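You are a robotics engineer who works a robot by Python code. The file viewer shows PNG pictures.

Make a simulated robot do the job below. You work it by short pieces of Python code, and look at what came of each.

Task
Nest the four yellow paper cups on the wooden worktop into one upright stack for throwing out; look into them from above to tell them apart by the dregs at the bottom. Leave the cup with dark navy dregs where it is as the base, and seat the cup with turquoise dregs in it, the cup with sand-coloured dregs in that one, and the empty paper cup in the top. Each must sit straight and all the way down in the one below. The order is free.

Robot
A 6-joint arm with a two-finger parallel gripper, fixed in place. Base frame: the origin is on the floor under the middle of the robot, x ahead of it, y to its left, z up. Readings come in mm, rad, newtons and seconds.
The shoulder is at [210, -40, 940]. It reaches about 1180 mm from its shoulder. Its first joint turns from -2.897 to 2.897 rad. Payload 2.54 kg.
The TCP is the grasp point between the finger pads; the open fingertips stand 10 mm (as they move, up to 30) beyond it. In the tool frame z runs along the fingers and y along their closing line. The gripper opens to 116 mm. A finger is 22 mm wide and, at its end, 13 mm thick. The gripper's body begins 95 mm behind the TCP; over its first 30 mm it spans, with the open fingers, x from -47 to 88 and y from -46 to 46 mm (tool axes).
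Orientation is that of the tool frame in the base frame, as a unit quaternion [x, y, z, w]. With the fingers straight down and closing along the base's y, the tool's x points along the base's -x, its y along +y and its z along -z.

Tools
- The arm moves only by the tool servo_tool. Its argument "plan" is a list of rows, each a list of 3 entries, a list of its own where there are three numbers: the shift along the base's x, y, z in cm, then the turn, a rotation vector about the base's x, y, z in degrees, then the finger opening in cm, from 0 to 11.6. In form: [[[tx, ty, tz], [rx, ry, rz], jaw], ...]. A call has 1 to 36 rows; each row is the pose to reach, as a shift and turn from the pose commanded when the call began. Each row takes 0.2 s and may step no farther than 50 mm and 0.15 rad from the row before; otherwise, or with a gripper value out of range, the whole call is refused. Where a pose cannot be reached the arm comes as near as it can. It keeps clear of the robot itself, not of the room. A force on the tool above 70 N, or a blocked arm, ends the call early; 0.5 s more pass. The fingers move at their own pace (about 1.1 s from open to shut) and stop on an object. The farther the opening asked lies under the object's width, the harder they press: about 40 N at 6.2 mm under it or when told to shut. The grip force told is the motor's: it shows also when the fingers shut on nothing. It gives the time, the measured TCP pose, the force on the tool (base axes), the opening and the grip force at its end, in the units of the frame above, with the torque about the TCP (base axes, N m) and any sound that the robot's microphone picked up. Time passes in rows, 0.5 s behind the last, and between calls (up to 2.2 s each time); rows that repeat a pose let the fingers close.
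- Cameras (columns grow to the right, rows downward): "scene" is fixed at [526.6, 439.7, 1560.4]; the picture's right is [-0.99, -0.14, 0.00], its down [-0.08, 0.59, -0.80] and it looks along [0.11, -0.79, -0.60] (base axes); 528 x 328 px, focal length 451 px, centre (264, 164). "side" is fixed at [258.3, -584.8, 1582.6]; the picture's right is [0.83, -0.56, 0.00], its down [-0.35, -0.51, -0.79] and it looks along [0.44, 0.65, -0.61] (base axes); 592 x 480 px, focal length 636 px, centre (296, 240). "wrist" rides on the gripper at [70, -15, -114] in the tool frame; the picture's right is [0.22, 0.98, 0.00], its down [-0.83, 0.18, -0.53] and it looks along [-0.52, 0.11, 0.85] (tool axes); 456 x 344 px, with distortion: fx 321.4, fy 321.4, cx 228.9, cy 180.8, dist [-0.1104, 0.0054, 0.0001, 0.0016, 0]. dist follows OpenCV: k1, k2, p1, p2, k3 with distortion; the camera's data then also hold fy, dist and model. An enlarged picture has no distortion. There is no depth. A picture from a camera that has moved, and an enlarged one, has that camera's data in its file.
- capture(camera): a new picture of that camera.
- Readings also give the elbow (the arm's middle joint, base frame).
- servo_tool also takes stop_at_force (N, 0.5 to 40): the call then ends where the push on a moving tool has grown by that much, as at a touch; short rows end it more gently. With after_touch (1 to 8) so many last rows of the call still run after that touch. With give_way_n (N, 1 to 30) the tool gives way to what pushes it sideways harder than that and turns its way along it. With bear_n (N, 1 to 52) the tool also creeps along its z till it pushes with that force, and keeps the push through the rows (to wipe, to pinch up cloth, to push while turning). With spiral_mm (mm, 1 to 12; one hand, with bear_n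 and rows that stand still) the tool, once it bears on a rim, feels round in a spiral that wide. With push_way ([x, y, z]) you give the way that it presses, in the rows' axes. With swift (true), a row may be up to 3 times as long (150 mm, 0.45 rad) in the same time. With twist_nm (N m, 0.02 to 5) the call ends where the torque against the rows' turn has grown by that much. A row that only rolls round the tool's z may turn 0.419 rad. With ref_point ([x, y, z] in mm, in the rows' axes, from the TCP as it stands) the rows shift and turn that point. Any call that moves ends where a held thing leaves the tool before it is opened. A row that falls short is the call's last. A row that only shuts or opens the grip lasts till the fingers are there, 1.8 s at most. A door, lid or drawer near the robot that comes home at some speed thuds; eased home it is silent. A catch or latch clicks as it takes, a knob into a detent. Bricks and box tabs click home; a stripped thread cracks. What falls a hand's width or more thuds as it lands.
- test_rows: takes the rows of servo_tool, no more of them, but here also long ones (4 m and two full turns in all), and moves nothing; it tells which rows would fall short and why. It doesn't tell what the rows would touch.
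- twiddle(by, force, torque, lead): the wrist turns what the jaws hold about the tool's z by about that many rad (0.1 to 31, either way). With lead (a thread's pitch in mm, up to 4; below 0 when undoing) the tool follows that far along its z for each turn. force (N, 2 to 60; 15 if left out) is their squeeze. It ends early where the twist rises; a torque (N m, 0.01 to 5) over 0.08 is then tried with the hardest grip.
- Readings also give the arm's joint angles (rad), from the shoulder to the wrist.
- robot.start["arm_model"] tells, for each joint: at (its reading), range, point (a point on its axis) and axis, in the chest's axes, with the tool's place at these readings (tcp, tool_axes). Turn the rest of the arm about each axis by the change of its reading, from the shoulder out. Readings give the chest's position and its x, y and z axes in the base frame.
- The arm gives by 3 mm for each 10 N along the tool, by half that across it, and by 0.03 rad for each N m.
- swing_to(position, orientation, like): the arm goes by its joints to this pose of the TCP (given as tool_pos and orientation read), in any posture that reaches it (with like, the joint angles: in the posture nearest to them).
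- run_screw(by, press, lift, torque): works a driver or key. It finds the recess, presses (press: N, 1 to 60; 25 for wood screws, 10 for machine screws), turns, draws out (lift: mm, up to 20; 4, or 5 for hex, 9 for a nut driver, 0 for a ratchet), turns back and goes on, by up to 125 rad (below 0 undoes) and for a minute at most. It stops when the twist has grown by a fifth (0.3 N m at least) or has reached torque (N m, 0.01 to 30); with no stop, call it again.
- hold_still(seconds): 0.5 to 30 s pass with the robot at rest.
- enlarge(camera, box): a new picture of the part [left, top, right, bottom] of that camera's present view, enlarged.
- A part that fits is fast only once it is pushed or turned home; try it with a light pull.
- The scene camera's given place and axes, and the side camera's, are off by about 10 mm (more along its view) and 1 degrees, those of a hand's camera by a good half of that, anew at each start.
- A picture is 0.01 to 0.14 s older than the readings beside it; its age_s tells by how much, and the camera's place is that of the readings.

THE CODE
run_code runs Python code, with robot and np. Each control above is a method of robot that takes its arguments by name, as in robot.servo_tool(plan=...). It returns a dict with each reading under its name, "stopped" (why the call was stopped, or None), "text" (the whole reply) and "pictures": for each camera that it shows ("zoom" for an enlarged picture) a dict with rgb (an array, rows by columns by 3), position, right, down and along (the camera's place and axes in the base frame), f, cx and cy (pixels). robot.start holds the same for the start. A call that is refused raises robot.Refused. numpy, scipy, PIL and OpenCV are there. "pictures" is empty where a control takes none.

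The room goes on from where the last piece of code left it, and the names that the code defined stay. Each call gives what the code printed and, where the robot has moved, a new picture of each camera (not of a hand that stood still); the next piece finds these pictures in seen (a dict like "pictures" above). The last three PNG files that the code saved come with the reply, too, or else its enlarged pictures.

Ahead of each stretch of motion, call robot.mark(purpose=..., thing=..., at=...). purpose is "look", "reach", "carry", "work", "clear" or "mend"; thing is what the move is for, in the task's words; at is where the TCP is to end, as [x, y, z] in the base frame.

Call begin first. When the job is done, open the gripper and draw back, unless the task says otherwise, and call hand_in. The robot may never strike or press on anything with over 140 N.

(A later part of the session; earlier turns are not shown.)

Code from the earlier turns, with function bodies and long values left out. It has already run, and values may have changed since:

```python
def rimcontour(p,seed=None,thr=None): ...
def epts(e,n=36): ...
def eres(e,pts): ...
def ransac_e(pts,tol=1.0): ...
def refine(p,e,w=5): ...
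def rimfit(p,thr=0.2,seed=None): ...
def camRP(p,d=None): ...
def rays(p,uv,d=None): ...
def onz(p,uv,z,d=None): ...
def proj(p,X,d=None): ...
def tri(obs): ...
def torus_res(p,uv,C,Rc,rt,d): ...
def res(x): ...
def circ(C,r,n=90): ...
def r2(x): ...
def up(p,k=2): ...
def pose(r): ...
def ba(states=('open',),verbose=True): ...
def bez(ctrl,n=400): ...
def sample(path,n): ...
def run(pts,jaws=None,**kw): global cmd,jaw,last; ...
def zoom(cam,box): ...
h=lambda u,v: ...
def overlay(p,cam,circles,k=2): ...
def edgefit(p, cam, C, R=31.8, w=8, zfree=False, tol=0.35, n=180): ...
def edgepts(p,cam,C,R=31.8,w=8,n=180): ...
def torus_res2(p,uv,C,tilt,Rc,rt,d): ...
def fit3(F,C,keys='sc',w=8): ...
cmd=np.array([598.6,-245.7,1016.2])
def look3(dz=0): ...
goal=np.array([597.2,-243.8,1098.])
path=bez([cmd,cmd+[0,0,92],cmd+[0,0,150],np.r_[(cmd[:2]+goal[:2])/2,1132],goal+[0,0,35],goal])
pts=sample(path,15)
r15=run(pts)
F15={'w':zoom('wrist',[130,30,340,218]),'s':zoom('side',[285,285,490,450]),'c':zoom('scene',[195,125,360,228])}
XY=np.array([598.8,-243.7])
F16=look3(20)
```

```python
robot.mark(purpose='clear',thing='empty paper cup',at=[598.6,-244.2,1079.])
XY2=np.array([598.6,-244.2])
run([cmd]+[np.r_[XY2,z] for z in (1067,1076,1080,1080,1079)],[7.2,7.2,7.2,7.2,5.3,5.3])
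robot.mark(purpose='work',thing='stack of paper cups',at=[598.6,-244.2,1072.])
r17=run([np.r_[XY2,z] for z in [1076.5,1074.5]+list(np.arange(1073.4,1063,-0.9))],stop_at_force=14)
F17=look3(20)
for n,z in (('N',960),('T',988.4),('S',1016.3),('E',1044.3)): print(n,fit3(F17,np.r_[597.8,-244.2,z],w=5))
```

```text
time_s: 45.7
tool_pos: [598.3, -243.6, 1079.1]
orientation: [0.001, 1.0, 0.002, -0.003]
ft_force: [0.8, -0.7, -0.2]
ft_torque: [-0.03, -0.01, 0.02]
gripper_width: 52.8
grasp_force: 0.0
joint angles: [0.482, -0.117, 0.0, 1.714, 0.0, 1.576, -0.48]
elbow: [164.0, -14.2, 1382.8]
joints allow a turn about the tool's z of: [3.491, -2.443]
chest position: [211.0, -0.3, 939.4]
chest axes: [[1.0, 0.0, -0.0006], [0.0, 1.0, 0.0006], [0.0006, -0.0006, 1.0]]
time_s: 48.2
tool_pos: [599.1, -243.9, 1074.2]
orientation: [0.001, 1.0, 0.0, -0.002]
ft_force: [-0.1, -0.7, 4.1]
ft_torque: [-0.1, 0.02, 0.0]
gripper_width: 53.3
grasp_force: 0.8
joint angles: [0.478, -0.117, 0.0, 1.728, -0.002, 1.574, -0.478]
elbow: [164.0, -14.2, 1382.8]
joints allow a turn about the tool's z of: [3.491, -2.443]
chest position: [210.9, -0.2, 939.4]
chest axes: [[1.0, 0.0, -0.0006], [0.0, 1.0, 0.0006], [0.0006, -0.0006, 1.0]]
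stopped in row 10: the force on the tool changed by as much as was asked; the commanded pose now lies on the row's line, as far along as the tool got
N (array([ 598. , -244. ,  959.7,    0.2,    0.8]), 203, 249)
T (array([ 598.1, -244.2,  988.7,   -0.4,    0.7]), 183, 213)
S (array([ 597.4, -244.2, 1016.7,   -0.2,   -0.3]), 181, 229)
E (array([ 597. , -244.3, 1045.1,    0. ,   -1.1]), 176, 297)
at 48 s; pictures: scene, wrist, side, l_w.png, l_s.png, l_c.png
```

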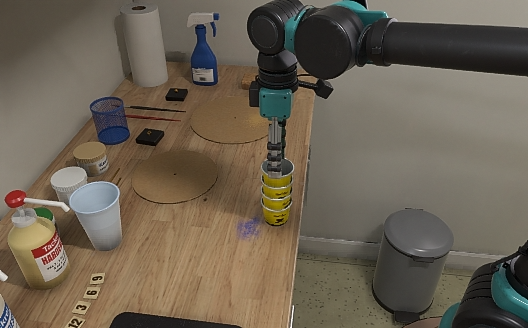

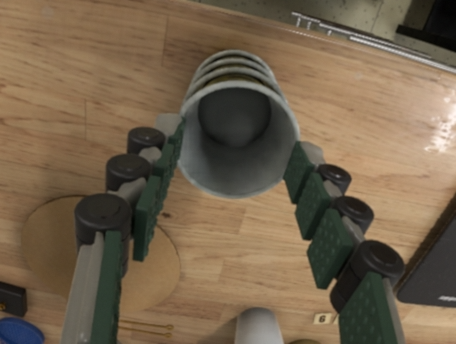

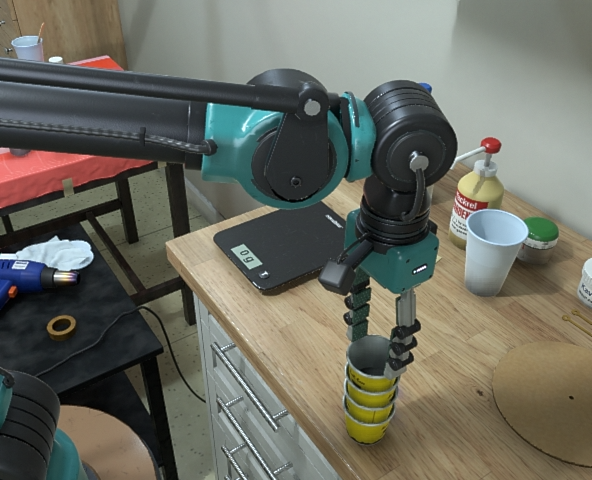

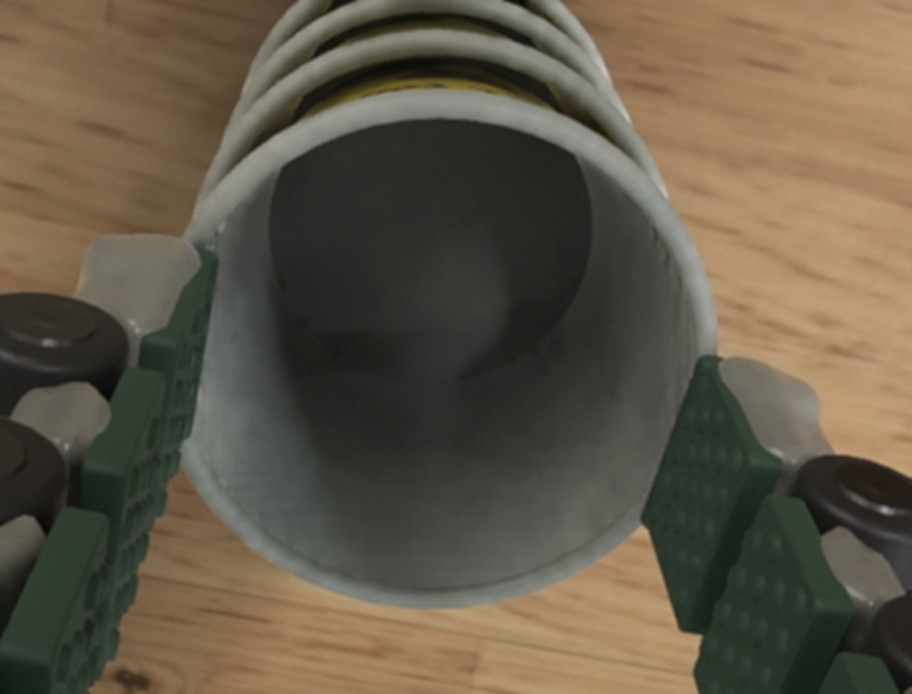

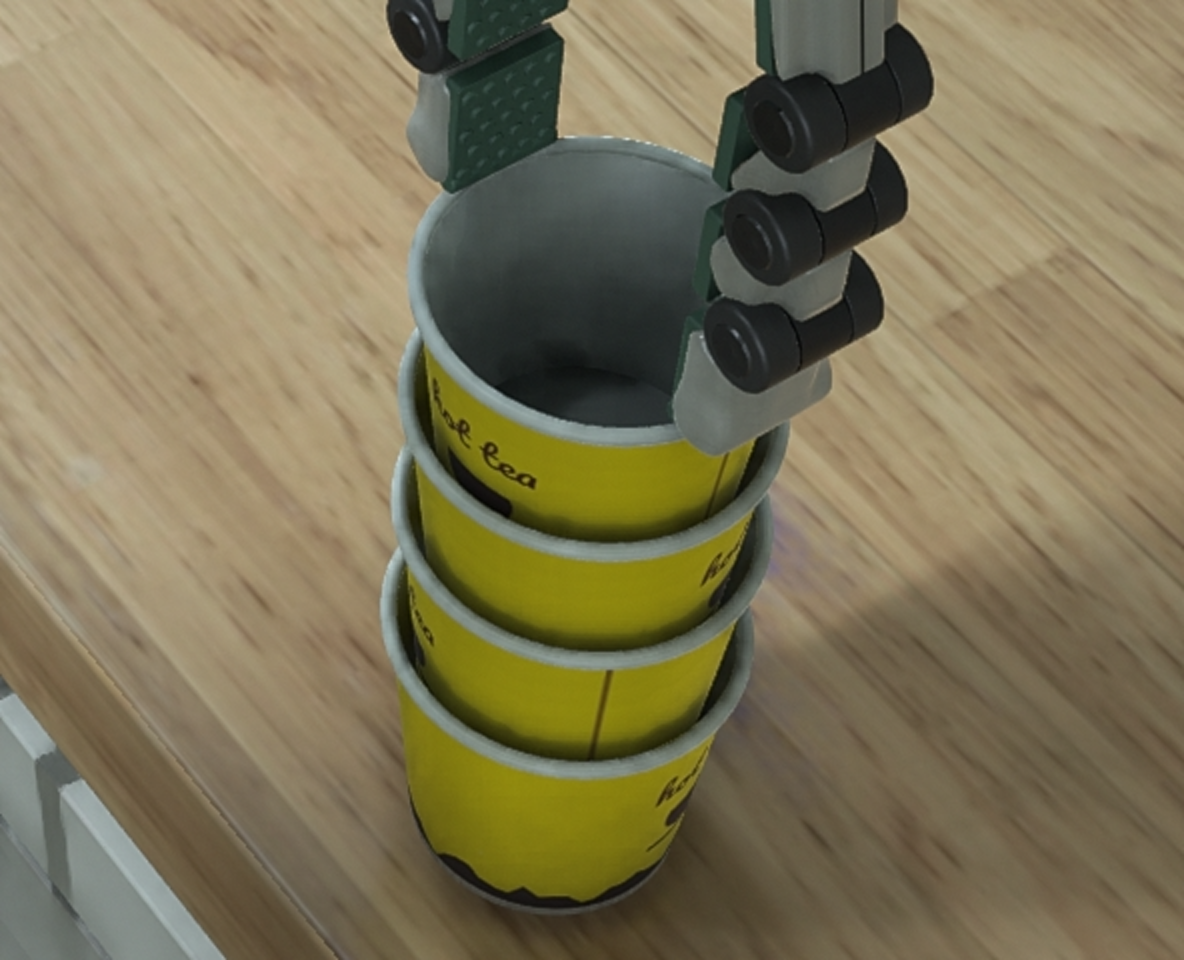

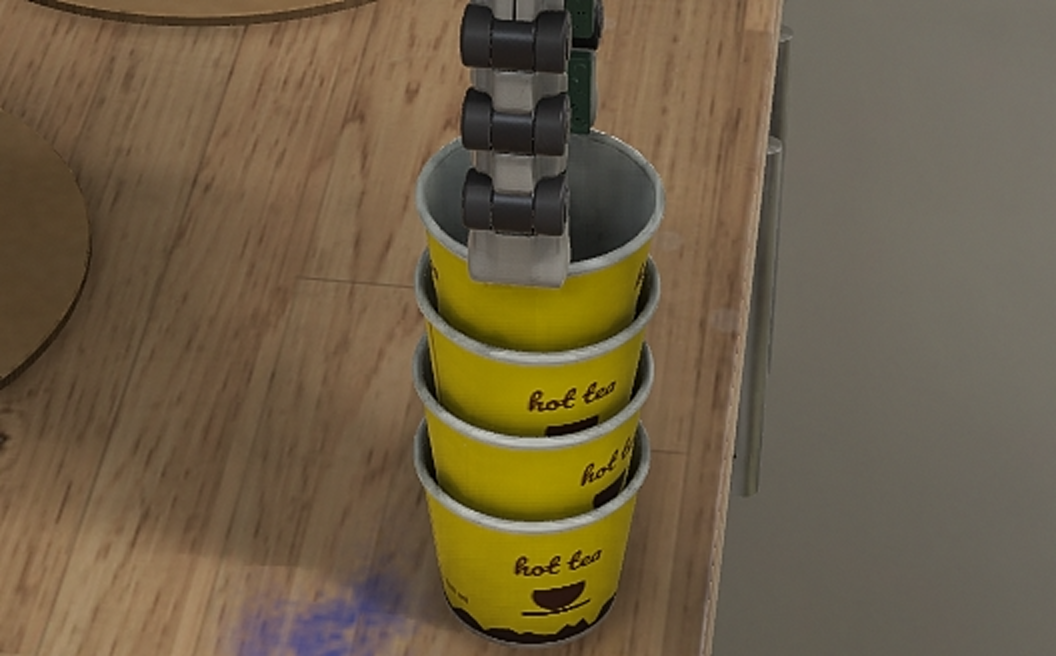

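```python
goal=cmd+[-30,0,125]
robot.mark(purpose='clear',thing='stack of paper cups',at=goal.tolist())
r18=run(sample(bez([cmd,cmd+[0,0,50],cmd+[0,0,90],goal]),8),[5.3,5.3,6.8,8.4,10,11.6,11.6,11.6])
F18={'s':zoom('side',[300,315,445,452]),'c':zoom('scene',[216,141,336,228])}
for n,z in (('N',960),('T',988.4),('S',1016.5),('E',1045)): print(n,fit3(F18,np.r_[597.6,-244.2,z],w=5))
```

```text
time_s: 50.1
tool_pos: [567.8, -243.3, 1200.1]
orientation: [0.001, 1.0, 0.002, -0.004]
ft_force: [0.3, 0.3, -0.3]
ft_torque: [0.01, 0.04, 0.0]
gripper_width: 115.9
grasp_force: 0.1
joint angles: [0.515, -0.173, 0.0, 1.401, 0.0, 1.578, -0.515]
elbow: [143.3, -1.5, 1380.6]
joints allow a turn about the tool's z of: [3.491, -2.443]
chest position: [211.0, -0.2, 939.4]
chest axes: [[1.0, 0.0, -0.0006], [0.0, 1.0, 0.0006], [0.0006, -0.0006, 1.0]]
N (array([ 598. , -243.8,  960. ,    0.1,    0.6]), 204, 251)
T (array([ 597.9, -243.9,  988.9,    0. ,    1. ]), 196, 238)
S (array([ 597.2, -243.8, 1017.1,    0. ,   -0.3]), 179, 222)
E (array([ 596.7, -243.9, 1045.4,    0.2,   -0.9]), 298, 360)
at 50 s; pictures: scene, wrist, side, 138_zoom.png, 139_zoom.png
```

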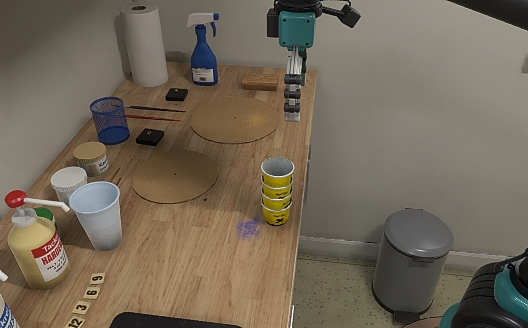

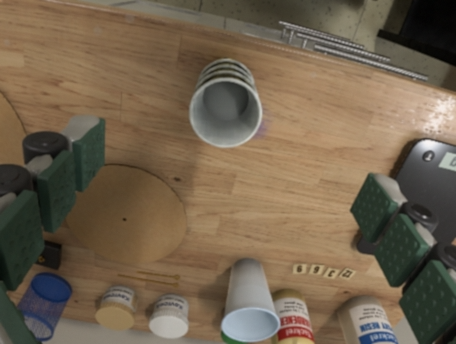

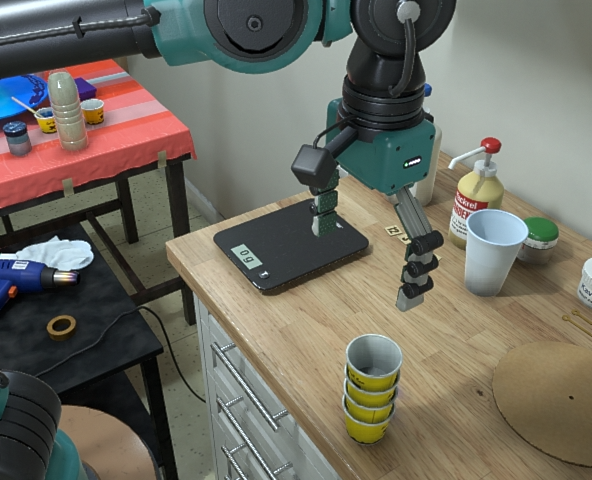

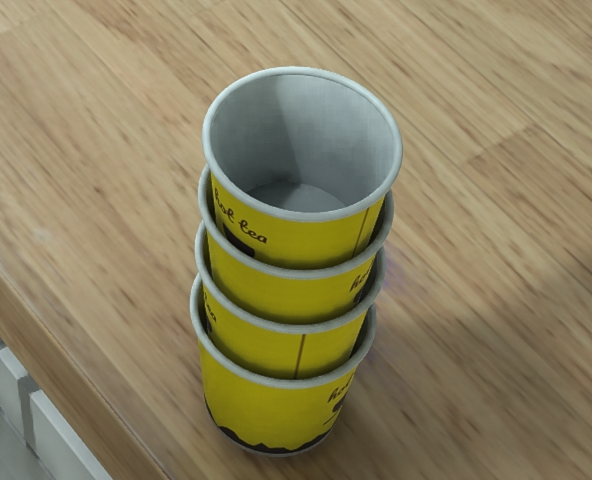

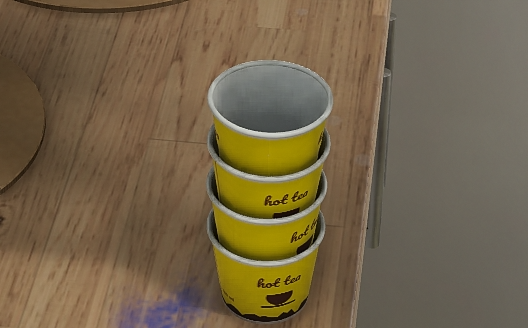

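Request:
hand_in()

```text
Handed in.
```

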